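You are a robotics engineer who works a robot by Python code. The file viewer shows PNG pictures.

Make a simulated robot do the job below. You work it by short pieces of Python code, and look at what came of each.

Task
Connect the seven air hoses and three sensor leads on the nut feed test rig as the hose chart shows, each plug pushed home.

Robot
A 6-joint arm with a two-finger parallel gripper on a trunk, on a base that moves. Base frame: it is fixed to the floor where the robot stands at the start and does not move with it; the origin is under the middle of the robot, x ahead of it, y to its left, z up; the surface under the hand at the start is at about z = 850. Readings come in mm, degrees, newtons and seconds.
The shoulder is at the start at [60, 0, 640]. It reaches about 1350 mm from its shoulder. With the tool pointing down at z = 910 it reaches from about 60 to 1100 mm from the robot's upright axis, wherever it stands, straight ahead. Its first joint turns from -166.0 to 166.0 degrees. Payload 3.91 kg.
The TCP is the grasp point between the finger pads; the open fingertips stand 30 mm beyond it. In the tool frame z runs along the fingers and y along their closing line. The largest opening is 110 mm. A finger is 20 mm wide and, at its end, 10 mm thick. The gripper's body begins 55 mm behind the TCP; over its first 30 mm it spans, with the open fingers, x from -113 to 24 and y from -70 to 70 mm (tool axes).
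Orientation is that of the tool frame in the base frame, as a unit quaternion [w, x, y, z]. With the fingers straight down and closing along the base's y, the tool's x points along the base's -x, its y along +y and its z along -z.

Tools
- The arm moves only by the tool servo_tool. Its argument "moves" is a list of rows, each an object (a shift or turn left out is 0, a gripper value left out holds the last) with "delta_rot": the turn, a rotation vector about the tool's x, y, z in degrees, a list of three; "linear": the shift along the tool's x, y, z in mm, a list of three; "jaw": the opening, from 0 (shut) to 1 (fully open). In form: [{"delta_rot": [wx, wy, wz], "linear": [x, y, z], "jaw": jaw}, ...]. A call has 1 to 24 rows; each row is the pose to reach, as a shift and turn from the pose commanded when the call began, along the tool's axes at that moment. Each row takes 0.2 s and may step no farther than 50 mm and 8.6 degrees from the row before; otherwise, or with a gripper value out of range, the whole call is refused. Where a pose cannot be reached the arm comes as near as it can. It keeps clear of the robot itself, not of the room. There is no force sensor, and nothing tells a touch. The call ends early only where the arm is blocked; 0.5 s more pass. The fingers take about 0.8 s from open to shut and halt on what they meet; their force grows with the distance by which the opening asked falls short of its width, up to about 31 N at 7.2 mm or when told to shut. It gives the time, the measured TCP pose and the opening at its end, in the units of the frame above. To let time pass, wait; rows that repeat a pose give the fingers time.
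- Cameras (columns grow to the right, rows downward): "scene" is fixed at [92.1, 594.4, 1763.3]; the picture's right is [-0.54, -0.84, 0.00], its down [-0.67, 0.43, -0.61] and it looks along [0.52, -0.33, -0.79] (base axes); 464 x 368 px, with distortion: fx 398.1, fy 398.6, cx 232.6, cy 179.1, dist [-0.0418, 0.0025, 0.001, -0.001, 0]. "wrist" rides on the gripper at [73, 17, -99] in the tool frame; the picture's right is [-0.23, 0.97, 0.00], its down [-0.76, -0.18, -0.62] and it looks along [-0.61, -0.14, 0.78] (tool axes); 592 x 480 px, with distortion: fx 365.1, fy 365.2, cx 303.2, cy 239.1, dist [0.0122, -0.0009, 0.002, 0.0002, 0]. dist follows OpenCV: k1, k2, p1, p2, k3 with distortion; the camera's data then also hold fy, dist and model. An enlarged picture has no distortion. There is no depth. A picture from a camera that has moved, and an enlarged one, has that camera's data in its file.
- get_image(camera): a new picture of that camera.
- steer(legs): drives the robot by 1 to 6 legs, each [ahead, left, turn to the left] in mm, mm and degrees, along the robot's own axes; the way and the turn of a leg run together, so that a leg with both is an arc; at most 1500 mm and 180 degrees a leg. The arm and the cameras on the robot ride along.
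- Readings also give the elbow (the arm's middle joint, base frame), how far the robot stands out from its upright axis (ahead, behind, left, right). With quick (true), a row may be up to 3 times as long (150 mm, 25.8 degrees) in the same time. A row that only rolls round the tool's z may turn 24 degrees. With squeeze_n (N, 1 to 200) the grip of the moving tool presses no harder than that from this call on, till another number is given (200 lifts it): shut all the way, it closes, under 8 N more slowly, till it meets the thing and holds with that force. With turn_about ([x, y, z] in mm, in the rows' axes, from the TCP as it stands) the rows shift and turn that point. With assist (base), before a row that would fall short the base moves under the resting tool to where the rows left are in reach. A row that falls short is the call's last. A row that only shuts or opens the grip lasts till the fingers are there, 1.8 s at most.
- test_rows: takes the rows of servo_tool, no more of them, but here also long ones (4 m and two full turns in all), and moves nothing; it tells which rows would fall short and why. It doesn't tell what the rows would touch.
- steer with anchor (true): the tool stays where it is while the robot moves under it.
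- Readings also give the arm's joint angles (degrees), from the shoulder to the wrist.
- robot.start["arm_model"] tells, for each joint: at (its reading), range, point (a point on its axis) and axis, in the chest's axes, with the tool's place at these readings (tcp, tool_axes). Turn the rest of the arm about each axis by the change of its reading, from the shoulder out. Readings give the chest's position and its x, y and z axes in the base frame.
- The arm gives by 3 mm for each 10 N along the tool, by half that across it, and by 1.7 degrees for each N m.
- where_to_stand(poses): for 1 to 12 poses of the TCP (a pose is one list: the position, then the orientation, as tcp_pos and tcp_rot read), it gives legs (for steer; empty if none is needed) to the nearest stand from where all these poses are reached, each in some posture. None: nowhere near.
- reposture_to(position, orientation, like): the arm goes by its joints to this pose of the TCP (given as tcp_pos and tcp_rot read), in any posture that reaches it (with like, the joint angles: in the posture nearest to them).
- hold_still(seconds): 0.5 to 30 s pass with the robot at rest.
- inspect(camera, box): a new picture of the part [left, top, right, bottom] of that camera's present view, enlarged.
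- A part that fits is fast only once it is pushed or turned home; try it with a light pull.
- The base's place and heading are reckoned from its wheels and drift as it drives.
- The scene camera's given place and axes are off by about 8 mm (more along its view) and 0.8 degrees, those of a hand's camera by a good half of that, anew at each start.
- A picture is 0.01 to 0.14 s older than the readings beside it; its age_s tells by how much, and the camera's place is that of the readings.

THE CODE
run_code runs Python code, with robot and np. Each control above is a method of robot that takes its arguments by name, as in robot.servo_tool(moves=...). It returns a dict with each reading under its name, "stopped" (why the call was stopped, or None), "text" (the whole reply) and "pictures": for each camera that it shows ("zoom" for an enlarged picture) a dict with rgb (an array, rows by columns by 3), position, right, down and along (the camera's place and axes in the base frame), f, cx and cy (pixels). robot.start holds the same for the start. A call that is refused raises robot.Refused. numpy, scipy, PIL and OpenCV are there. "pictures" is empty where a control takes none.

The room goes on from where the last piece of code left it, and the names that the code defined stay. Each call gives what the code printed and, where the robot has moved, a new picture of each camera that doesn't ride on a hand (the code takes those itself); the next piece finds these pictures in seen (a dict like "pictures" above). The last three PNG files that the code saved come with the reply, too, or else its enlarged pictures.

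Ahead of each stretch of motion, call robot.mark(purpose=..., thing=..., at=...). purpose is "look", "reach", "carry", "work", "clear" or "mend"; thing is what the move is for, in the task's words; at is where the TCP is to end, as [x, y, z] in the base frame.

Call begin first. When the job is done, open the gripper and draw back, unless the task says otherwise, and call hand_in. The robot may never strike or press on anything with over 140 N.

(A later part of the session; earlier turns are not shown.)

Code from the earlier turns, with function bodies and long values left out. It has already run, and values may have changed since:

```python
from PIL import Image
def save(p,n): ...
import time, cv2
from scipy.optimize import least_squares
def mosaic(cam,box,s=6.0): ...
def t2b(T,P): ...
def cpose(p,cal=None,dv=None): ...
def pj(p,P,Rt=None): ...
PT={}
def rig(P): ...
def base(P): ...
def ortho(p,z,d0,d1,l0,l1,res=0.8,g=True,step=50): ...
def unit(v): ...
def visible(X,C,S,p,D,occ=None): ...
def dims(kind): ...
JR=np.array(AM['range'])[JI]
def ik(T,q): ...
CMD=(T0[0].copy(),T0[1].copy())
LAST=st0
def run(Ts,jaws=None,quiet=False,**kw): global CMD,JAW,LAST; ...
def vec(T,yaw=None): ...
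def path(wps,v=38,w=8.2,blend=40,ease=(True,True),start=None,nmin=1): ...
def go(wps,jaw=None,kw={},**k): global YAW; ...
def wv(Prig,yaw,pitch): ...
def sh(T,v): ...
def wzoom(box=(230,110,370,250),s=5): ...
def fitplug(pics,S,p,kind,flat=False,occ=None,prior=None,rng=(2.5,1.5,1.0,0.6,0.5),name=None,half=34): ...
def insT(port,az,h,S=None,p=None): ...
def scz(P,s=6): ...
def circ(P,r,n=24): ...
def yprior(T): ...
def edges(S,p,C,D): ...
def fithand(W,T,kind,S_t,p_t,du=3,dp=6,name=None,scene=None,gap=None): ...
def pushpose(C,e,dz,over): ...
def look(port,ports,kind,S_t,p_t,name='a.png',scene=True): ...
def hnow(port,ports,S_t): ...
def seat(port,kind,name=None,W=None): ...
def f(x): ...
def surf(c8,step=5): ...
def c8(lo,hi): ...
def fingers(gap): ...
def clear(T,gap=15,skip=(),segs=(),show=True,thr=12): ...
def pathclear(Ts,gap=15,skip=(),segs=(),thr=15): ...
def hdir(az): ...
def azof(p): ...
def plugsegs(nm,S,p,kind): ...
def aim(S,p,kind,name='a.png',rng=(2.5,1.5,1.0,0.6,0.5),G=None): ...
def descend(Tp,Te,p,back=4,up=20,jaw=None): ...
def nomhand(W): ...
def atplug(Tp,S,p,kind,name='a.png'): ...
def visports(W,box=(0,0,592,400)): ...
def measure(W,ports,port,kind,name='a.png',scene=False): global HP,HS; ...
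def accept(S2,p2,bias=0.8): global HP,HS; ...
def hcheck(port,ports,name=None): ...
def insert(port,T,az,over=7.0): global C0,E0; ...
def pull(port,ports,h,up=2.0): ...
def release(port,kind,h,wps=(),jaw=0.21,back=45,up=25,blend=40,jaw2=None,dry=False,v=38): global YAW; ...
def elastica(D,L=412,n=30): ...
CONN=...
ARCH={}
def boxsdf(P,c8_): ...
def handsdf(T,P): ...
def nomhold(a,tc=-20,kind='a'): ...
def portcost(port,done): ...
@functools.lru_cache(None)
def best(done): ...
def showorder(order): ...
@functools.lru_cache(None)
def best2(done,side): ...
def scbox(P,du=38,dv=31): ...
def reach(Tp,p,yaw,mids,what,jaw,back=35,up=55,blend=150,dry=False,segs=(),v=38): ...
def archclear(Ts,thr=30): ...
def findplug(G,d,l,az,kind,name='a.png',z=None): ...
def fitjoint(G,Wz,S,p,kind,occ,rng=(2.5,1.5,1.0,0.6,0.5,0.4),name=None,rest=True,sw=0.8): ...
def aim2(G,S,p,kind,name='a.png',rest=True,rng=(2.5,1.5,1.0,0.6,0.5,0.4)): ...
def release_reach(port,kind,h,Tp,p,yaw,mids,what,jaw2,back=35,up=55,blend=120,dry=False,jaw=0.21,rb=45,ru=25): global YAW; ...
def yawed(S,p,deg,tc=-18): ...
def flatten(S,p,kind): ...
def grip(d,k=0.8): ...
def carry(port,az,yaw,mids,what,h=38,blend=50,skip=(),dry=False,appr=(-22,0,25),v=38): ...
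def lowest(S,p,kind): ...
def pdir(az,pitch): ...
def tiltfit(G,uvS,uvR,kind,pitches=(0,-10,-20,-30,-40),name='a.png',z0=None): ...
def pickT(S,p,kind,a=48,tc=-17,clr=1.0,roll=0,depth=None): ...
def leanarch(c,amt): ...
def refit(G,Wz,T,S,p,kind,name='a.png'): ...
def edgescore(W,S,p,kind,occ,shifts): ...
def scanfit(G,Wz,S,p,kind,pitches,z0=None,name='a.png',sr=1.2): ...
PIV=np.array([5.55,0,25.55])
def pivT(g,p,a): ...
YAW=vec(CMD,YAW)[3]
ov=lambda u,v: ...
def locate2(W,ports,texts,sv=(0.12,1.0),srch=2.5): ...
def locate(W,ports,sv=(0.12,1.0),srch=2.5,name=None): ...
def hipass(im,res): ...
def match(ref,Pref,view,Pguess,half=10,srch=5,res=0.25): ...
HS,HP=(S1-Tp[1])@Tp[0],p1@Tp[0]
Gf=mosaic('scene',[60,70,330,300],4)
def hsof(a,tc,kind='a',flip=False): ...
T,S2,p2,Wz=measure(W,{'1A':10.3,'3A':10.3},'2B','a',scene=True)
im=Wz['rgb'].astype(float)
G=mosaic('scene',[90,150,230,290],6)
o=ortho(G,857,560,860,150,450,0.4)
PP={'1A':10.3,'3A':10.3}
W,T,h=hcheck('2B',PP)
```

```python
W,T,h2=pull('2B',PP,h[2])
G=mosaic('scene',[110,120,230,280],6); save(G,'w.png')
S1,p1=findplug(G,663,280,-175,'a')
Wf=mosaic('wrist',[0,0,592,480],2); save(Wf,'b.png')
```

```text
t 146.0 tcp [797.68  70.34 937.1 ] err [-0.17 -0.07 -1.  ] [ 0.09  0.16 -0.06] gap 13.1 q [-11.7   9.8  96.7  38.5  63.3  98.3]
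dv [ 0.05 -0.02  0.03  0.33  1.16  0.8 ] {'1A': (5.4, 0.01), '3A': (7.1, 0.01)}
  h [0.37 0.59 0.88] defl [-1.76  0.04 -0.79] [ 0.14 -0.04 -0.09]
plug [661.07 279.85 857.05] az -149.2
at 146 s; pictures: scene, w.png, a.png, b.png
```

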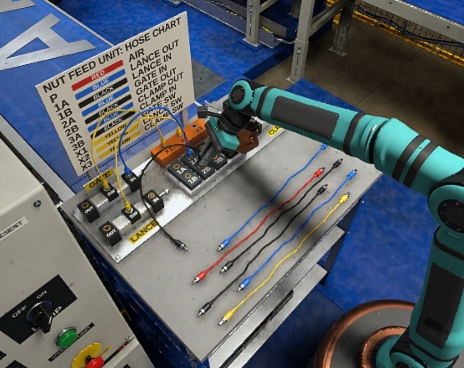

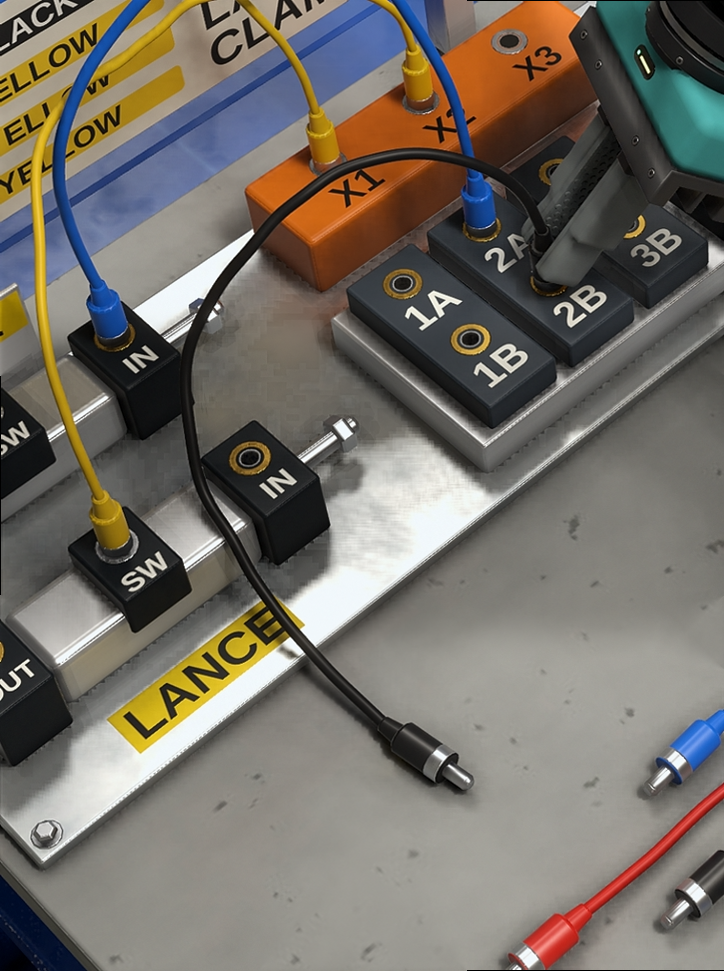

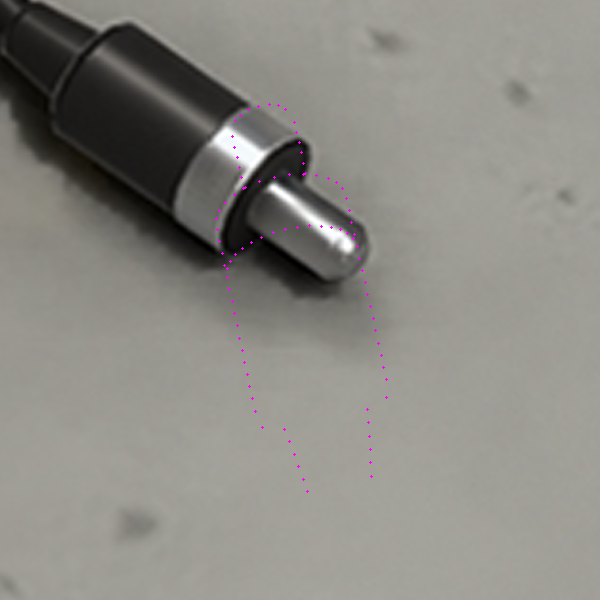

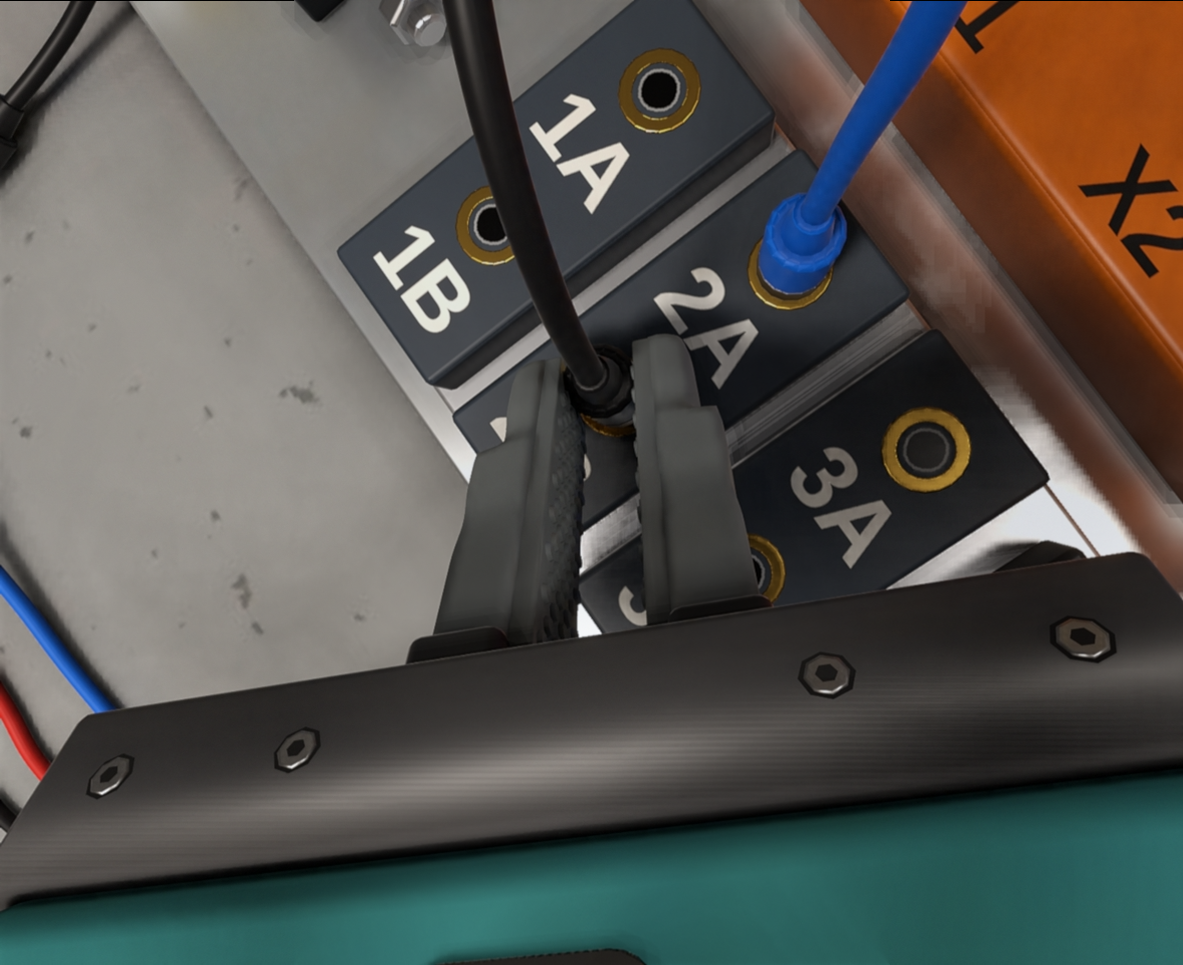

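```python
S1,p1=findplug(G,664,280,-10,'a')
for a in (0,10,20,25,30,35,40,45,54):
    Tt=pickT(S1,p1,'a',a=a,tc=-16); print(a,vec(Tt,190)[3:].round(),end=' '); q=ik(Tt,np.array([0,10,100,0,60,-160.])); print(q.round(),end=' '); clear(Tt,23,thr=25)
print(JR)
```

```text
plug [662.9  280.3  857.05] az -8.0
0 [202.   0.   0.] [ -40.   10.   99.   -0.   71. -162.] {('fing', 'table'): 0.6}
10 [202.   0. -10.] [ -39.   13.   94.    3.   82. -164.] {('fing', 'table'): 0.6}
20 [202.   0. -20.] [ -38.   17.   90.    5.   92. -165.] {('fing', 'table'): 0.6}
25 [202.   0. -25.] [ -37.   19.   88.    7.   97. -165.] {('fing', 'table'): 0.6}
30 [202.  -0. -30.] [ -37.   21.   86.    8.  102. -165.] {('fing', 'table'): 0.6, ('cam', 'lance'): 21.8, ('cam', 'plug LSW'): 22.0, ('cam', 'lsw'): 22.4}
35 [202.   0. -35.] [ -37.   23.   84.    9.  107. -165.] {('fing', 'table'): 0.6, ('cam', 'lance'): 10.4, ('cam', 'lsw'): 15.7, ('cam', 'plug LSW'): 18.4}
40 [202.   0. -40.] [ -36.   25.   83.   10.  111. -165.] {('cam', 'lance'): -1.4, ('fing', 'table'): 0.6, ('cam', 'lsw'): 10.7, ('cam', 'plug LSW'): 15.6, ('wrist', 'plug LSW'): 22.7}
45 [202.   0. -45.] [ -36.   27.   82.   11.  116. -165.] {('cam', 'lance'): -13.6, ('fing', 'table'): 0.6, ('cam', 'lsw'): 5.4, ('wrist', 'plug LSW'): 10.4, ('cam', 'plug LSW'): 14.6}
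54 [202.   0. -54.] [ -36.   30.   80.   13.  123. -164.] {('cam', 'lance'): -14.5, ('wrist', 'plug LSW'): -3.5, ('fing', 'table'): 0.6, ('cam', 'plate'): 3.2, ('cam', 'lsw'): 4.0, ('wrist', 'lsw'): 10.6, ('body', 'lance'): 10.9, ('cam', 'table'): 11.4, ('cam', 'plug LSW'): 13.6, ('body', 'lsw'): 14.0, ('wrist', 'lance'): 15.5, ('wrist', 'plug GSW'): 15.7}
[[-164.  164.]
 [ -84.  118.]
 [   2.  147.]
 [-164.  164.]
 [-115.  115.]
 [-172.  172.]]
at 146 s; pictures: a.png
```

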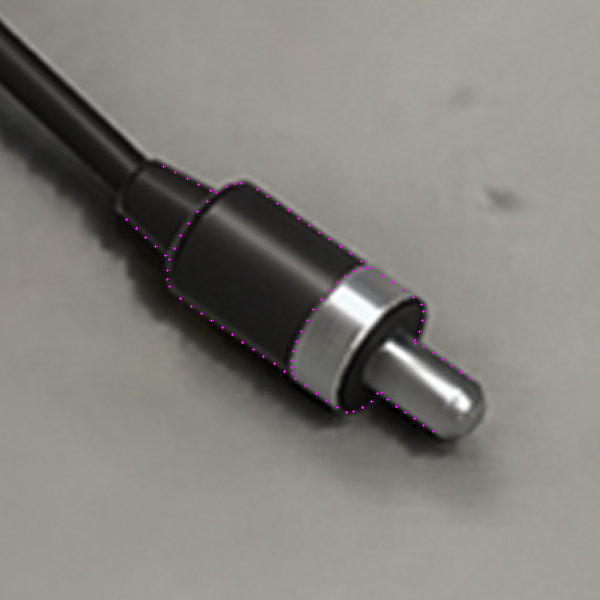

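```python
def polyd(q,C):
    C=np.asarray(C,float); a=C[:-1]; ab=C[1:]-a
    t=np.clip(((q[:,None]-a)*ab).sum(2)/(ab*ab).sum(1),0,1); D=np.linalg.norm(q[:,None]-a-t[...,None]*ab,axis=2); return D.min(1)
def hosefit(A,ta,B,tb,traces,L=412,n=30,init=None,wb=1.0):
    # A,B: hose ends; ta,tb: directions in which the hose leaves them
    s=np.linspace(0,1,n+1)[:,None]; k=L*0.9
    X0=(2*s**3-3*s**2+1)*A+(s**3-2*s**2+s)*k*ta+(-2*s**3+3*s**2)*B-(s**3-s**2)*k*tb if init is None else init
    h=L/n
    def f(x):
        X=np.vstack([A-ta*h,A,x.reshape(-1,3),B,B-tb*h]); Y=X[1:-1]
        r=[(np.linalg.norm(np.diff(Y,axis=0),axis=1)-h)/0.3,wb*(X[2:]-2*X[1:-1]+X[:-2]).ravel()/1.0,np.maximum(0,852.8-Y[:,2])]
        for pic,C in traces:
            R,t=cpose(pic); z=((Y-t)@R)[:,2]; q=pj(pic,Y)[z>8]; r.append(polyd(np.array(C,float),q)/(pic['f']/np.linalg.norm(Y.mean(0)-t))/1.0)
        return np.concatenate(r)
    o=least_squares(f,X0[1:-1].ravel(),max_nfev=60); print('cost',round(o.cost,1))
    return np.vstack([A,o.x.reshape(-1,3),B])
Wf['dv']=W['dv']
tr=[(G,[(330,680),(290,630),(250,575),(215,520),(195,470),(186,400),(192,345),(215,290),(255,235),(310,190),(370,160),(420,153),(470,163),(510,185),(535,215)]),(Wf,[(50,55),(85,5),(555,320),(520,230),(490,120),(468,5)])]
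H=hosefit(PT['2B']+[0,0,36],np.array([0,0,1.]),S1-36*p1,-p1,tr); print(rig(H).round()[::2])
for a in (10,15,20,25,30):
    Tt=pickT(S1,p1,'a',a=a,tc=-16); dd=handsdf(Tt,H[:-5]); print(a,dd.min().round(),dd.argmin())
```

```text
cost 67.2
[[ 804.   87.  934.]
 [ 807.   95.  960.]
 [ 816.  109.  982.]
 [ 829.  129.  996.]
 [ 840.  153. 1001.]
 [ 848.  180.  997.]
 [ 851.  206.  988.]
 [ 850.  230.  976.]
 [ 844.  252.  959.]
 [ 832.  269.  941.]
 [ 816.  280.  921.]
 [ 797.  285.  902.]
 [ 775.  287.  884.]
 [ 752.  287.  869.]
 [ 726.  287.  860.]
 [ 699.  285.  857.]]
10 54.0 18
15 41.0 18
20 27.0 18
25 15.0 19
30 2.0 19
at 146 s; pictures: none, as the robot has not moved
```

```python
up_=np.array([0,0,1.])
TR={'X1':[(170,425),(145,380),(134,330),(137,270),(152,225),(180,187),(215,168),(260,168),(310,175),(345,187),(385,225),(408,265)],
    'X2':[(262,510),(240,450),(229,390),(228,330),(236,290),(255,262),(285,240),(315,212),(350,198),(400,197),(440,198),(465,213)],
    '2A':[(262,375),(246,335),(243,295),(256,255),(280,218),(315,185),(355,163),(400,157),(435,165),(465,200),(495,240),(513,290)]}
for c,C in TR.items():
    a,b=CONN[c]; A0=leanarch(c,30); idx=np.linspace(0,len(A0)-1,31); A0=np.stack([np.interp(idx,np.arange(len(A0)),A0[:,i]) for i in range(3)],1)
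    if np.linalg.norm(A0[0,:2]-PT[a][:2])>20: A0=A0[::-1]
    ARCH[c]=hosefit(PT[a]+[0,0,36],up_,PT[b]+[0,0,36],up_,[(Gf,C)],init=A0); print(c,rig(ARCH[c]).round()[::3].tolist())
def hoseclear(Ts,H):
    d=[handsdf(T,H).min() for T in Ts]; i=int(np.argmin(d)); print('own hose',round(d[i]),'row',i)
Tp=pickT(S1,p1,'a',a=25,tc=-13); print(rig(Tp[1]),vec(Tp,200))
mids=[wv([690,50,1040],-45,15),wv([630,170,1050],70,0),wv([650,265,1000],175,-15)]
release_reach('2B','a',h2[2],Tp,p1,200,mids,'',0.21,back=0,up=55,dry=True)
pre=vec(Tp,200); pre[2]+=55; Ts,V=path(mids+[pre],start=wv([780,30,1000],-101,36),blend=120); hoseclear(Ts,H); hoseclear([Tp],H[:-5]); archclear([Tp],60)
```

```text
cost 45.6
X1 [[936.0, 112.0, 934.0], [942.0, 118.0, 974.0], [952.0, 131.0, 1012.0], [963.0, 156.0, 1042.0], [973.0, 189.0, 1065.0], [977.0, 227.0, 1080.0], [970.0, 266.0, 1074.0], [956.0, 297.0, 1052.0], [941.0, 316.0, 1019.0], [929.0, 322.0, 980.0], [923.0, 322.0, 940.0]]
cost 52.9
X2 [[936.0, 52.0, 934.0], [939.0, 66.0, 972.0], [942.0, 96.0, 999.0], [945.0, 132.0, 1020.0], [943.0, 171.0, 1033.0], [935.0, 212.0, 1036.0], [920.0, 250.0, 1035.0], [895.0, 280.0, 1024.0], [865.0, 302.0, 1005.0], [838.0, 316.0, 977.0], [823.0, 322.0, 940.0]]
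code77:2: RuntimeWarning: invalid value encountered in power
  a,b=CONN[c]; A=ARCH[c]; n=unit(np.cross([0,0,1],PT[b]-PT[a])); n*=np.sign(rig(n)[0]); w=(A[:,2]-A[0,2])/(A[:,2].max()-A[0,2]); return A+np.outer(w**1.5*amt,n)
cost 48.5
2A [[851.0, 87.0, 934.0], [855.0, 87.0, 975.0], [865.0, 92.0, 1015.0], [878.0, 103.0, 1052.0], [892.0, 125.0, 1083.0], [905.0, 162.0, 1092.0], [915.0, 199.0, 1079.0], [922.0, 229.0, 1052.0], [926.0, 247.0, 1016.0], [925.0, 252.0, 975.0], [923.0, 251.0, 934.0]]
[679.36 282.61 882.16] [592.03 436.91 882.16 201.85   0.   -25.  ]
41 rows {} joint margin [127.  85.  52. 126.  13.   8.] min|J5| 65.0 max step [1. 2. 2. 3. 6. 8.]
arches {}
[[ 795.   64.  953. -101.   -0.   37.]
 [ 761.   47. 1009.  -86.   -0.   31.]
 [ 722.   49. 1026.  -63.   -0.   22.]
 [ 692.   59. 1038.  -40.   -0.   15.]
 [ 675.   81. 1043.  -16.    0.   11.]
 [ 662.  106. 1045.    9.    0.    8.]
 [ 649.  131. 1047.   33.    0.    5.]
 [ 638.  156. 1048.   57.    0.    2.]
 [ 633.  180. 1044.   81.    0.   -2.]
 [ 637.  202. 1033.  105.    0.   -5.]
 [ 641.  224. 1022.  129.    0.   -8.]
 [ 646.  246. 1010.  154.    0.  -12.]
 [ 656.  266.  988.  178.    0.  -17.]
 [ 677.  281.  944.  199.    0.  -24.]]
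own hose 51 row 0
own hose 16 row 0
arches {'X2': (31, 0)}
at 146 s; pictures: none, as the robot has not moved
```

```python
release_reach('2B','a',h2[2],Tp,p1,200,mids,'free plug of the black hose from 2B',0.21,back=0,up=55)
G2=scz(S1); S1b,p1b=findplug(G2,*rig(S1)[:2],azof(p1),'a',name=None)
Te,S1,p1,Wz=aim2(G2,S1b,p1b,'a',rest=True)
```

```text
41 rows {} joint margin [127.  85.  52. 126.  13.   8.] min|J5| 65.0 max step [1. 2. 2. 3. 6. 8.]
arches {}
t 156.7 tcp [681.67 282.55 937.4 ] err [ 0.82 -0.07  0.84] [-0.1   0.05 -0.45] gap 23.3 q [ -37.5   17.6   84.     6.8  102.2 -163.8]
plug [662.79 280.42 857.05] az -7.9
plug [662.74 280.42 857.07] az -8.5 pitch -1.4 cam shift [ 0.47  0.08 -0.41] off [-0.64  0.45  0.3 ]
at 157 s; pictures: scene, w.png, a.png
```

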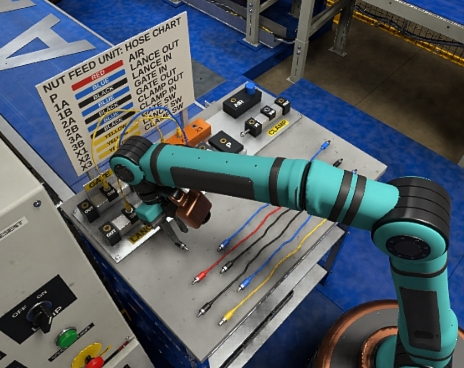

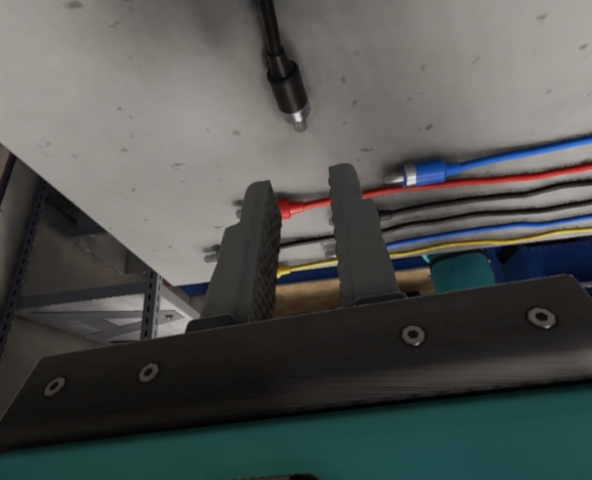

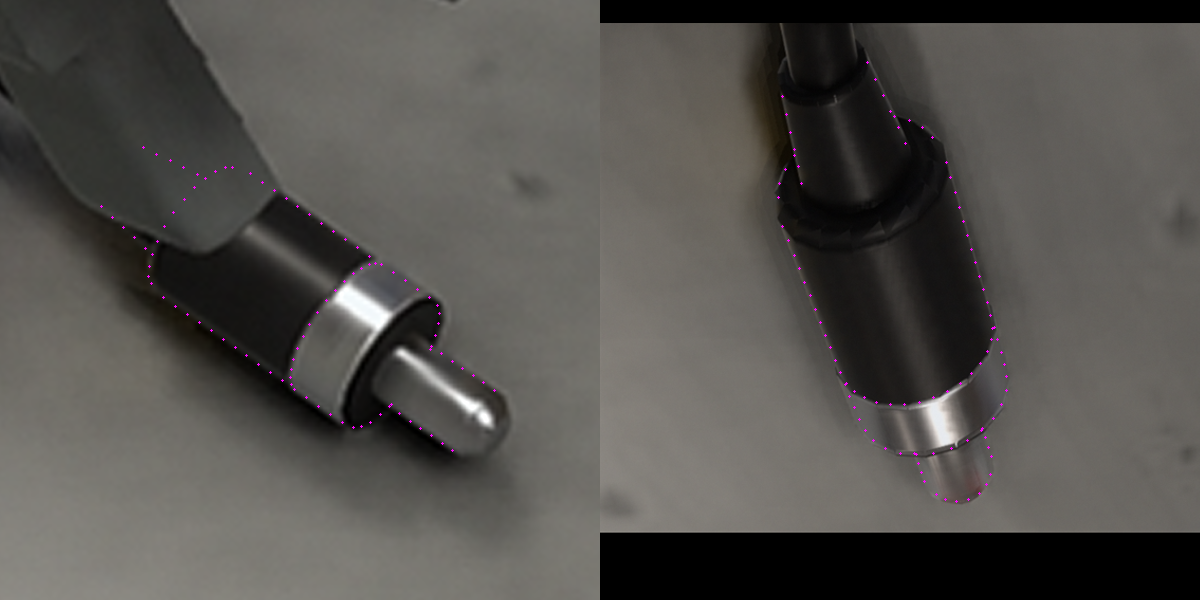

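```python
p1=unit([p1[0],p1[1],0]); Tp=pickT(S1,p1,'a',a=25,tc=-18,clr=1.2); HS,HP=(S1-Tp[1])@Tp[0],p1@Tp[0]; hoseclear([Tp],H[:-5])
descend(Tp,Te,p1,back=0); d=atplug(Tp,S1,p1,'a')
```

```text
own hose 14 row 0
t 158.0 tcp [684.36 283.43 883.7 ] err [-0.4   0.26  1.61] [-0.3   0.06 -0.82] gap 23.3 q [ -37.5   18.7   87.9    6.4   97.3 -164.9]
plug is off by (side, up) 0.2 0.95 dir [ 0.12 -0.42  0.24]
at 158 s; pictures: scene, a.png
```

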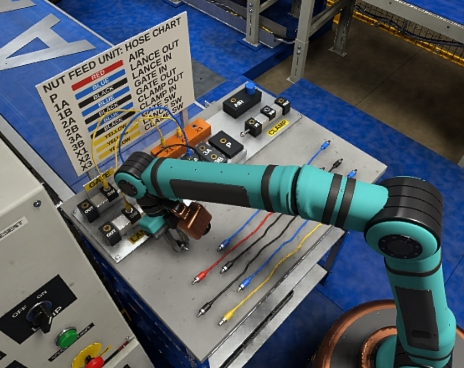

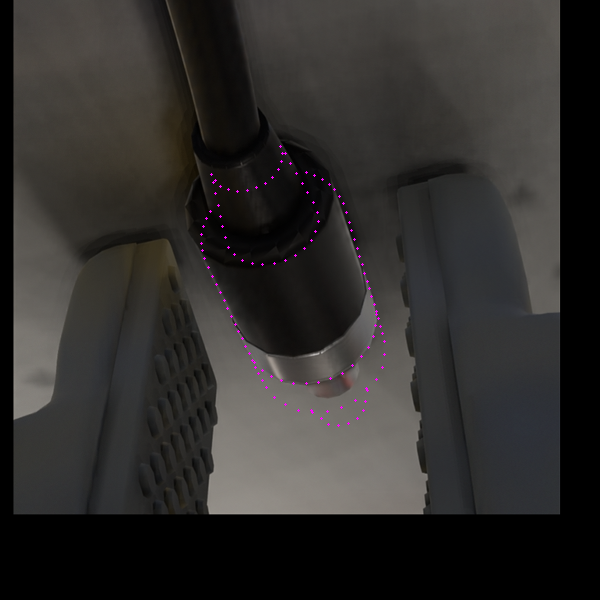

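```python
def atplug(Tp,S,p,kind,name='a.png',du=4):
    Wz=wzoom(); T=nomhand(Wz); hs,hp=(S-Tp[1])@Tp[0],p@Tp[0]; D=dims(kind); C=cpose(Wz)[1]; k=Wz['f']/150; gap=LAST['finger_gap']
    im=np.sqrt(cv2.GaussianBlur(Wz['rgb'].astype(np.float32),(0,0),0.12*k)+10)
    gx=cv2.Sobel(im,cv2.CV_32F,1,0)/8*k; gy=cv2.Sobel(im,cv2.CV_32F,0,1)/8*k
    n_t=unit(np.cross([0,1,0],hp)); pw=T[0]@hp; Sw=t2b(T,hs); E=edges(Sw,pw,C,D); X=np.array([Sw+e[0]*pw+e[1] for e in E]); ok=visible(X,C,Sw,pw,D,(T,gap))
    X=X[ok]; tg=np.array([e[2] for e in E])[ok]; w=np.array([e[3] for e in E])[ok]; tq=pj(Wz,X+0.1*tg)-pj(Wz,X); tq/=np.linalg.norm(tq,axis=1,keepdims=True); res=[]
    for u in np.arange(-du,du+.01,0.2):
        for y in np.arange(-3,3.01,0.2):
            q=pj(Wz,X+T[0]@(u*n_t+[0,y,0])).astype(np.float32)
            a=cv2.remap(gx,q[None,:,0],q[None,:,1],cv2.INTER_LINEAR)[0]; b=cv2.remap(gy,q[None,:,0],q[None,:,1],cv2.INTER_LINEAR)[0]
            g=np.linalg.norm(-a*tq[:,1:2]+b*tq[:,0:1],axis=1); res.append(((np.sqrt(g)*w).sum()/w.sum(),u,y))
    sc,u,y=max(res)
    S2,p2,_=fitplug([Wz],t2b(T,hs+u*n_t+[0,y,0]),pw,kind,occ=(T,gap),prior=lambda S_,p_:np.concatenate([[((S_-T[1])@T[0]-hs)@hp/0.1],(p_@T[0]-hp)*57/1.0]),name=name,rng=(0.8,0.5,0.4))
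    d=(S2-20*p2-T[1])@T[0]-(hs-20*hp); print('score %.2f plug is off by (side, up)'%sc,round(d[1],2),round(float((T[0]@d)[2]),2),'dir',np.degrees(p2@T[0]-hp)); return T[0]@d
d=atplug(Tp,S1,p1,'a'); print(rig(Tp[1]),rig(CMD[1]))
```

```text
score 2.21 plug is off by (side, up) -0.83 -2.72 dir [0.2  0.46 0.42]
[684.12 283.62 882.39] [684.76 283.17 882.09]
at 158 s; pictures: a.png
```

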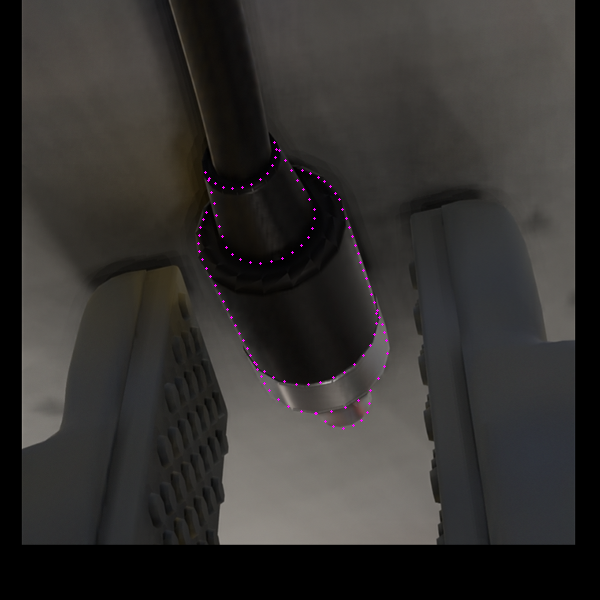

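```python
d2=d.copy(); d2[2]=-2.1; grip(d2,0.8)
Wz=wzoom(); T=nomhand(Wz); S2,p2=fithand(Wz,T,'a',HS,HP,name='a.png',dp=3)
c=vec(CMD,YAW); print(rig(c[:3]),c[3:])
P2=base([594,388,857]); AZ2=50
Tq=pickT(P2,hdir(AZ2),'a',a=25,tc=-18,clr=1.2); tq=vec(Tq,140); tq[2]=c[2]+0.3; print(rig(tq[:3]),tq[3:]); clear(Tq,23,thr=30)
wps=[c+[0,0,30,-5,0,0],tq+[0,0,30,5,0,0],tq]; Ts,V=path(wps,blend=40,v=30); pathclear(Ts,14,thr=25)
```

```text
t 158.7 tcp [684.14 284.2  882.8 ] err [-0.56  0.38  2.39] [-0.23 -0.06 -0.48] gap 13.7 q [ -37.5   19.    87.8    6.3   97.4 -165.3]
grid a 25.8 u 0.45 y 0.0 score 2.20 (alt a 22.8: 2.09) -> a 26.0 S [-8.35 -0.03 32.31] side -0.2
[684.7  283.83 880.41] [202.72  -0.1  -25.12]
[607.89 371.44 880.71] [143.84   0.   -25.  ]
{('fing', 'table'): 0.8}
9 rows {('fing', 'table'): (-0.8, 8)} joint margin [122.  95.  47. 139.  17.   8.] min|J5| 77.0 max step [1. 1. 2. 3. 4. 8.]
at 159 s; pictures: scene, a.png
```

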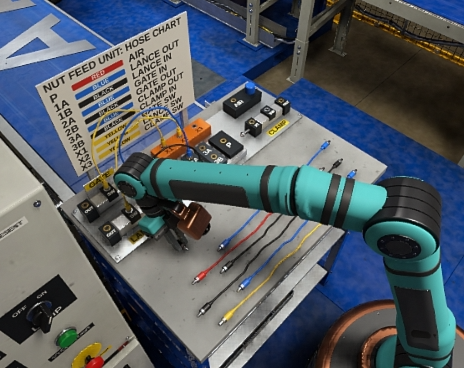

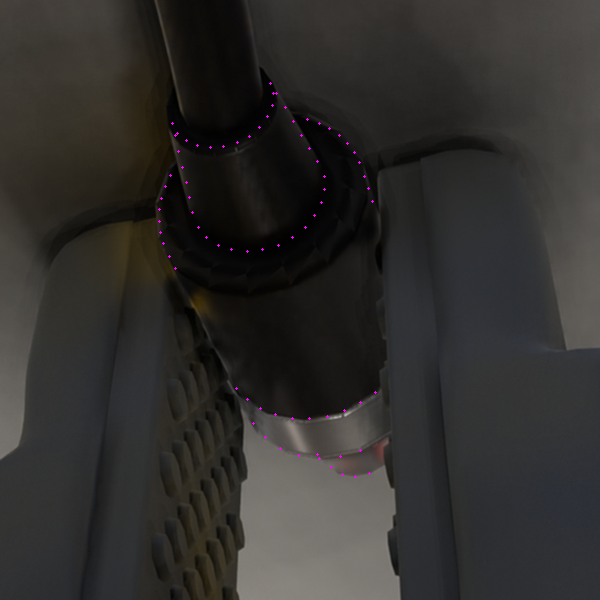

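```python
accept(S2,p2,0); tq[2]=882.0
robot.mark(purpose='carry',thing='free plug of the black hose, to a place with room for the grasp that GATE OUT needs',at=[float(x) for x in tq[:3]])
go([c+[0,0,30,-5,0,0],tq+[0,0,28,5,0,0],tq],blend=40,v=30)
G=mosaic('scene',[110,130,260,320],5); save(G,'b.png')
Wf=mosaic('wrist',[0,0,592,480],2); save(Wf,'w.png')
```

```text
t 161.1 tcp [609.38 372.45 883.9 ] err [1.48 1.01 1.9 ] [-0.15 -0.23 -0.5 ] gap 13.7 q [ -41.8   10.2   99.7   24.9   76.4 -108.9]
at 161 s; pictures: scene, b.png, w.png
```

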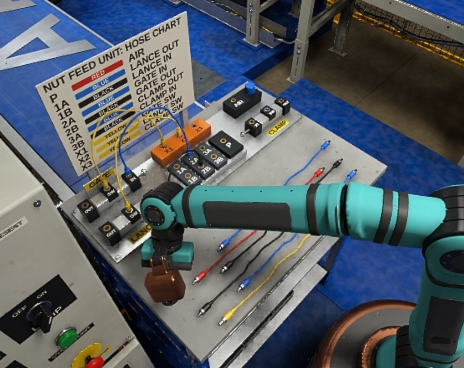

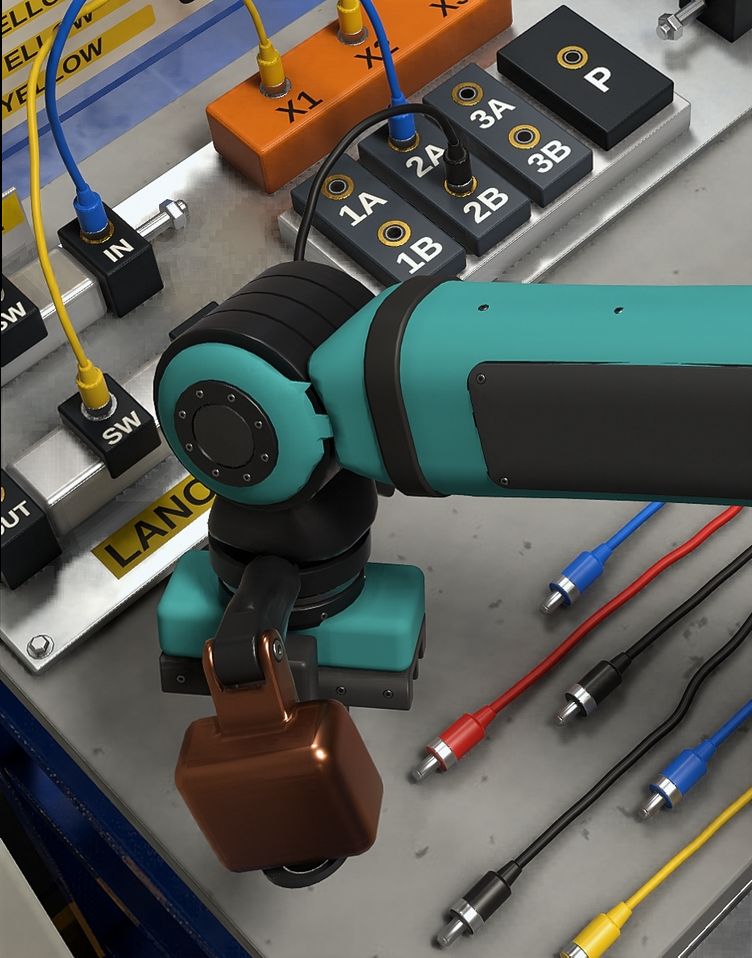

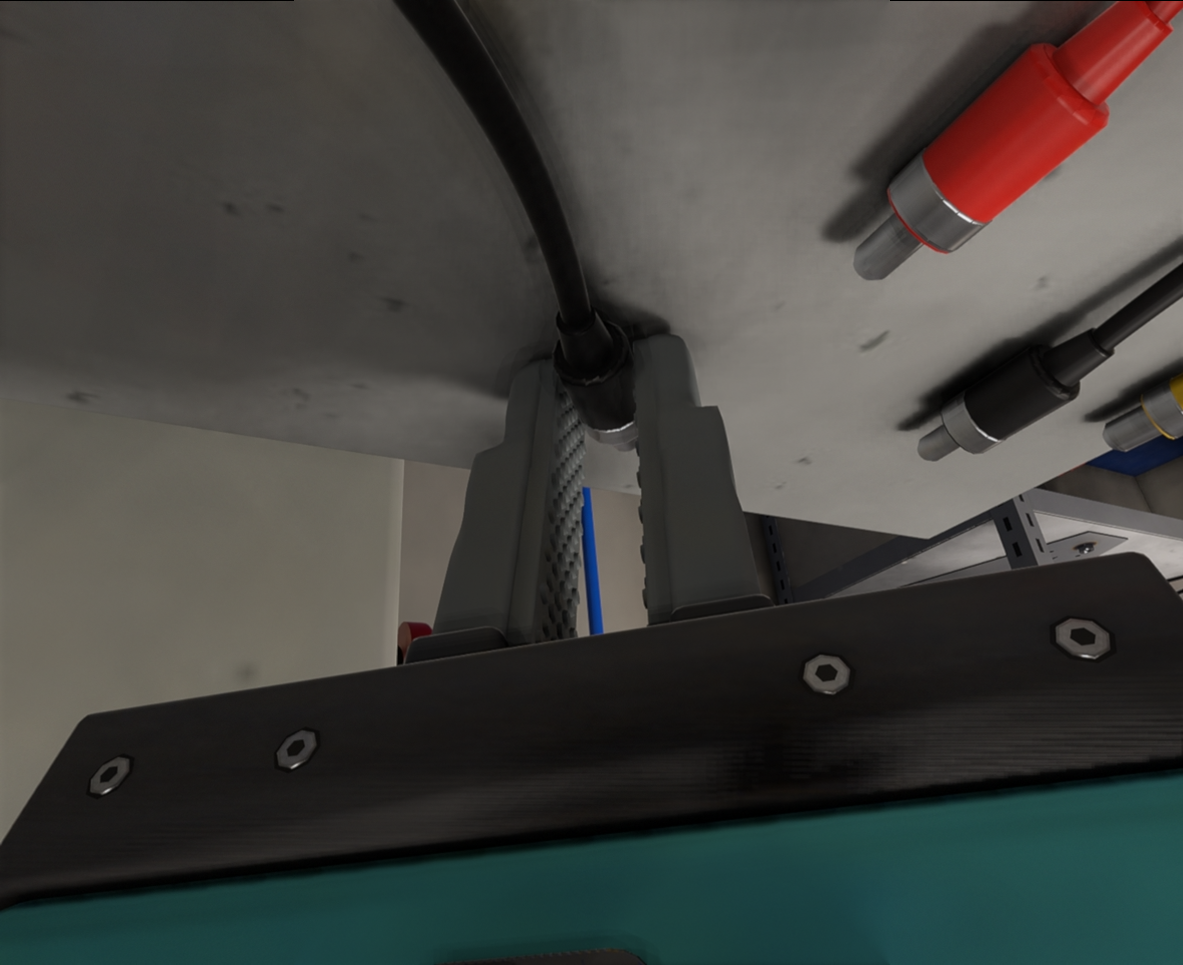

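```python
robot.mark(purpose='reach',thing='free plug of the black hose, steeper grasp for GATE OUT',at=[float(x) for x in pickT(P2,hdir(54),'a',a=54,tc=-21)[1]])
run([CMD],[0.215])
Wf=mosaic('wrist',[0,0,592,480],2); save(Wf,'w.png')
Wz=wzoom(); T=nomhand(Wz); Sg,pg=t2b(T,HS),T[0]@HP; Sg[2]=857.05
S1,p1,_=fitplug([Wz],Sg,pg,'a',flat=True,occ=(T,LAST['finger_gap']),name='a.png',rng=(3,2,1.2,0.7,0.5)); print(rig(Sg),rig(S1),azof(p1),rig(T[1]))
```

```text
t 161.6 tcp [609.69 372.47 884.3 ] err [1.8  1.03 2.3 ] [-0.25 -0.18 -0.48] gap 23.4 q [ -41.8   10.3   99.6   24.8   76.5 -108.8]
[593.74 390.52 857.05] [589.5  391.7  857.05] 44.585865799287895 [607.2  374.3  884.77]
at 162 s; pictures: scene, w.png, a.png
```

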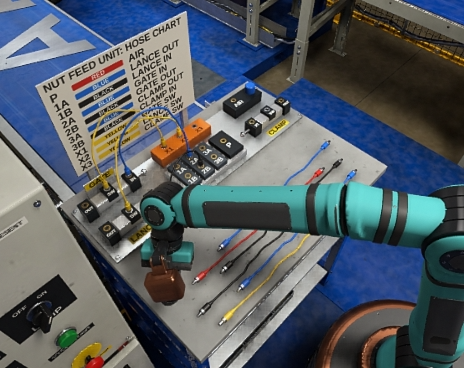

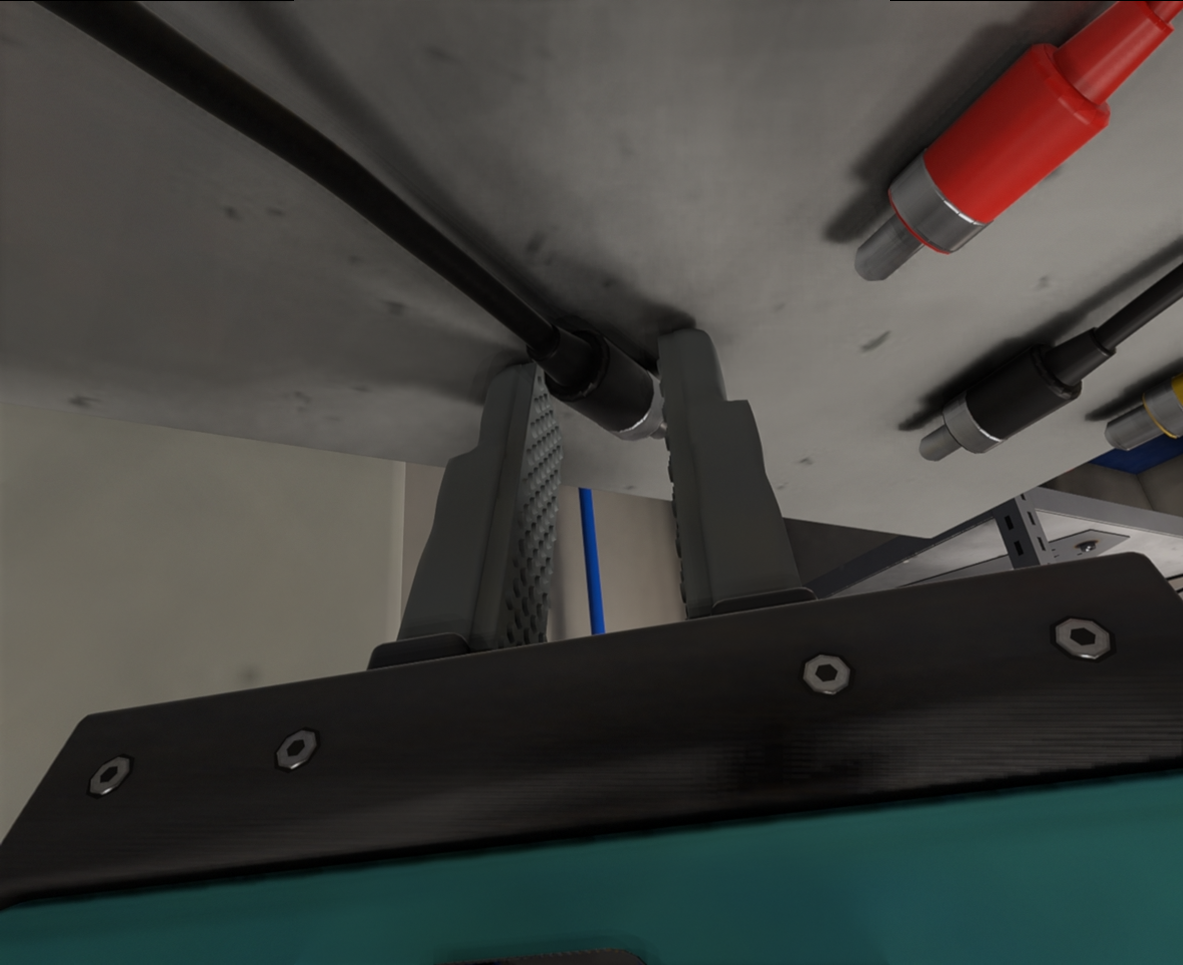

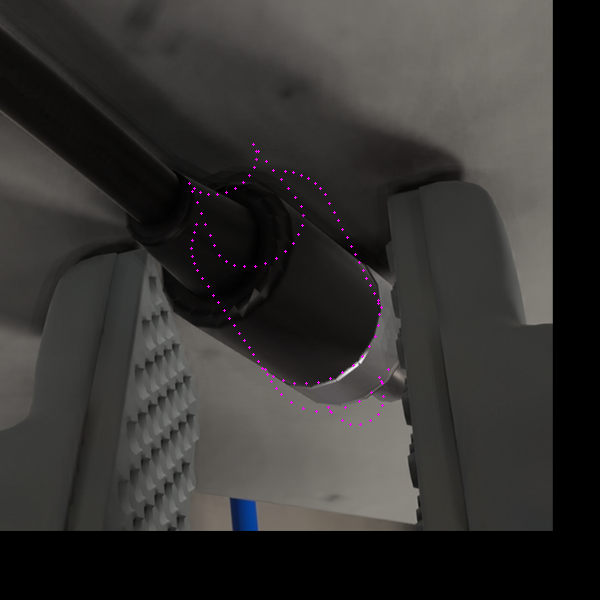

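```python
def flatscan(Wz,T,S,az0,kind,gap,dS=5,daz=15,name='a.png'):
    D=dims(kind); C=cpose(Wz)[1]; k=Wz['f']/150
    im=np.sqrt(cv2.GaussianBlur(Wz['rgb'].astype(np.float32),(0,0),0.15*k)+10); gx=cv2.Sobel(im,cv2.CV_32F,1,0)/8*k; gy=cv2.Sobel(im,cv2.CV_32F,0,1)/8*k; res=[]
    for az in np.arange(az0-daz,az0+daz+.1,1.5):
        p=hdir(az); n=np.cross([0,0,1],p); E=edges(S,p,C,D); X=np.array([S+e[0]*p+e[1] for e in E]); ok=visible(X,C,S,p,D,None)
        X=X[ok]; tg=np.array([e[2] for e in E])[ok]; w=np.array([e[3] for e in E])[ok]; tq=pj(Wz,X+0.1*tg)-pj(Wz,X); tq/=np.linalg.norm(tq,axis=1,keepdims=True)
        for u in np.arange(-dS*1.6,dS*1.6+.01,0.5):
            for y in np.arange(-dS,dS+.01,0.3):
                q=pj(Wz,X+u*p+y*n).astype(np.float32)
                a=cv2.remap(gx,q[None,:,0],q[None,:,1],cv2.INTER_LINEAR)[0]; b=cv2.remap(gy,q[None,:,0],q[None,:,1],cv2.INTER_LINEAR)[0]
                g=np.linalg.norm(-a*tq[:,1:2]+b*tq[:,0:1],axis=1); res.append(((np.sqrt(g)*w).sum()/w.sum(),az,u,y))
    sc,az,u,y=max(res); p=hdir(az)
    S2,p2,_=fitplug([Wz],S+u*p+y*np.cross([0,0,1],p),p,kind,flat=True,occ=(T,gap),name=name,rng=(0.8,0.5,0.4)); print('score %.2f'%sc,rig(S2),'az %.1f'%azof(p2)); return S2,p2
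S1,p1=flatscan(Wz,T,base([590,387,857.05]),28,'a',23.4)
print((S1-T[1])@T[0],(S1-20*p1-T[1])@T[0],HS,HS-20*HP, PIV)
```

```text
score 2.12 [587.34 388.83 857.05] az 25.3
[-10.12   5.97  35.16] [ 6.35 -2.48 27.58] [-8.35 -0.03 32.31] [ 9.62 -0.03 23.53] [ 5.55  0.   25.55]
at 162 s; pictures: a.png
```

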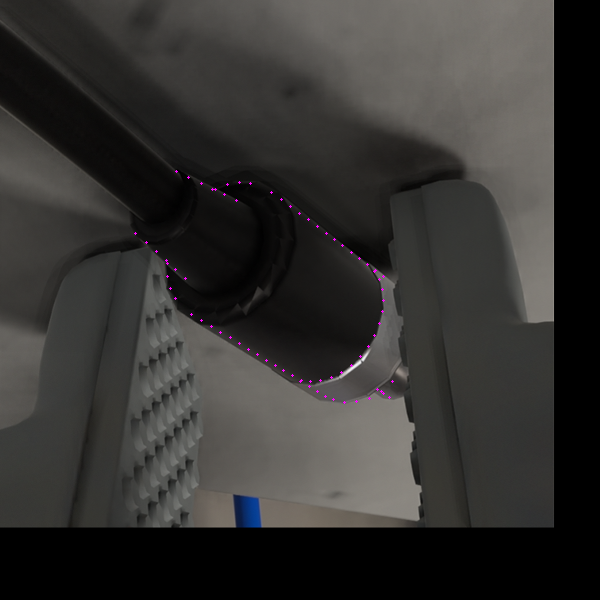

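```python
G=mosaic('scene',[110,130,260,320],5); save(G,'b.png'); Wf['dv']=np.zeros(6)
trS=(G,[(452,125),(420,108),(380,112),(345,140),(315,185),(300,250)])
Ha=hosefit(PT['2B']+[0,0,36],up_,Sg-36*pg,-pg,[trS,(Wf,[(575,300),(545,200),(500,110),(430,5)])])
Hb=hosefit(PT['2B']+[0,0,36],up_,S1-36*p1,-p1,[(Wf,[(520,315),(440,250),(340,165),(220,90),(85,5)])],init=Ha)
print(rig(Ha).round()[::3].tolist()); print(rig(Hb).round()[::3].tolist())
for az in (30,35,40,45,50):
    g=S1-20*p1; Tt=pickT(g+20*hdir(az),hdir(az),'a',a=54,tc=-21)
    for Hh in (Ha,Hb):
        Q=(Hh-Tt[1])@Tt[0]; i=np.argmin(np.abs((Hh-g)@hdir(az)+140)); print(az,'sdf',handsdf(Tt,Hh[:-4]).min().round(),'hose at cam',Q[i].round(),'z',(Hh[i,2]-850).round(),end='   ')
    clear(Tt,16,thr=12)
```

```text
cost 55.9
cost 44.0
[[804.0, 87.0, 934.0], [809.0, 105.0, 969.0], [811.0, 142.0, 985.0], [801.0, 182.0, 981.0], [780.0, 214.0, 965.0], [753.0, 239.0, 945.0], [725.0, 260.0, 924.0], [696.0, 280.0, 903.0], [667.0, 303.0, 883.0], [641.0, 330.0, 866.0], [617.0, 363.0, 858.0]]
[[804.0, 87.0, 934.0], [796.0, 104.0, 970.0], [782.0, 136.0, 989.0], [766.0, 174.0, 990.0], [749.0, 209.0, 977.0], [733.0, 241.0, 956.0], [717.0, 269.0, 931.0], [699.0, 296.0, 905.0], [678.0, 322.0, 881.0], [652.0, 348.0, 864.0], [620.0, 373.0, 857.0]]
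30 sdf 6.0 hose at cam [  44.   43. -117.] z 60.0   30 sdf 4.0 hose at cam [  35.   35. -127.] z 72.0   {('fing', 'table'): 0.6, ('cam', 'plate'): 4.3, ('cam', 'table'): 11.4}
35 sdf -4.0 hose at cam [  46.   30. -120.] z 60.0   35 sdf -8.0 hose at cam [  38.   19. -116.] z 64.0   {('fing', 'table'): 0.6, ('cam', 'table'): 11.4}
40 sdf -10.0 hose at cam [  47.   18. -121.] z 60.0   40 sdf -20.0 hose at cam [  39.    7. -116.] z 64.0   {('fing', 'table'): 0.6, ('cam', 'table'): 11.4}
45 sdf -11.0 hose at cam [  46.    7. -109.] z 53.0   45 sdf -28.0 hose at cam [  39.   -5. -117.] z 64.0   {('fing', 'table'): 0.6, ('cam', 'table'): 11.4}
50 sdf -7.0 hose at cam [  46.   -5. -109.] z 53.0   50 sdf -29.0 hose at cam [  38.  -17. -116.] z 64.0   {('fing', 'table'): 0.6, ('cam', 'table'): 11.4}
at 162 s; pictures: b.png
```

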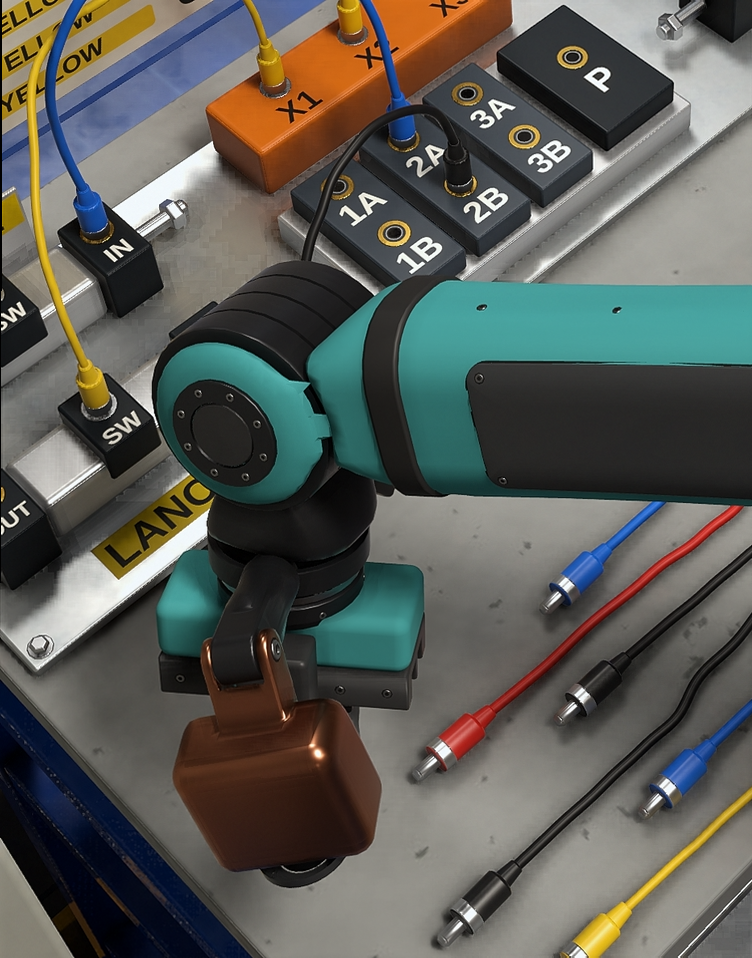

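```python
g=S1-20*p1; off=base([1.0,1.0,0]); Tc=(CMD[0],CMD[1].copy())
def gp(az,a,tc,clr=1.2): return sh(pickT(g+20*hdir(az),hdir(az),'a',a=a,tc=tc,clr=clr),-off)
Ts=[gp(46,26,-22,1.2),gp(39,28,-22),gp(32,31,-21.5),gp(26,36,-21.5),gp(23.5,43,-21),gp(23,50,-21),gp(23,53.5,-21)]
print([ (rig(t[1]).round(1).tolist()) for t in [CMD]+Ts]); pathclear(Ts,20,thr=12); print([round(handsdf(t,Hb[:-4]).min()) for t in Ts])
run(Ts,[0.215,0.215,0.2,0.18,0.18,0.18,0.18]); YAW=vec(CMD,YAW)[3]
Tp=pickT(g+20*hdir(23),hdir(23),'a',a=53.5,tc=-21)
Wf=mosaic('wrist',[0,0,592,480],2); save(Wf,'w.png'); G=mosaic('scene',[110,130,260,320],5); save(G,'b.png')
d=atplug(Tp,g+20*hdir(23),hdir(23),'a')
```

```text
[[607.9, 371.4, 882.0], [608.7, 374.8, 882.3], [610.1, 374.7, 882.1], [611.5, 374.8, 881.8], [614.3, 374.4, 881.1], [617.4, 373.6, 879.7], [620.6, 372.4, 877.9], [622.1, 371.8, 876.8]]
7 rows {('fing', 'table'): (0.8, 0), ('cam', 'plate'): (4.9, 6), ('wrist', 'plug LSW'): (10.5, 6)} joint margin [122.  96.  48. 126.  10.  36.] min|J5| 79.0 max step [1. 2. 2. 4. 6. 6.]
[24, 8, 6, 6, 18, 20, 13]
t 163.7 tcp [622.57 372.49 877.9 ] err [0.51 0.71 1.07] [-0.13 -0.45 -0.48] gap 19.2 q [ -38.1   21.2   91.7   37.8  104.9 -135.3]
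score 2.09 plug is off by (side, up) -0.58 -2.53 dir [ 0.77 -0.28  0.56]
at 164 s; pictures: scene, w.png, b.png, a.png
```

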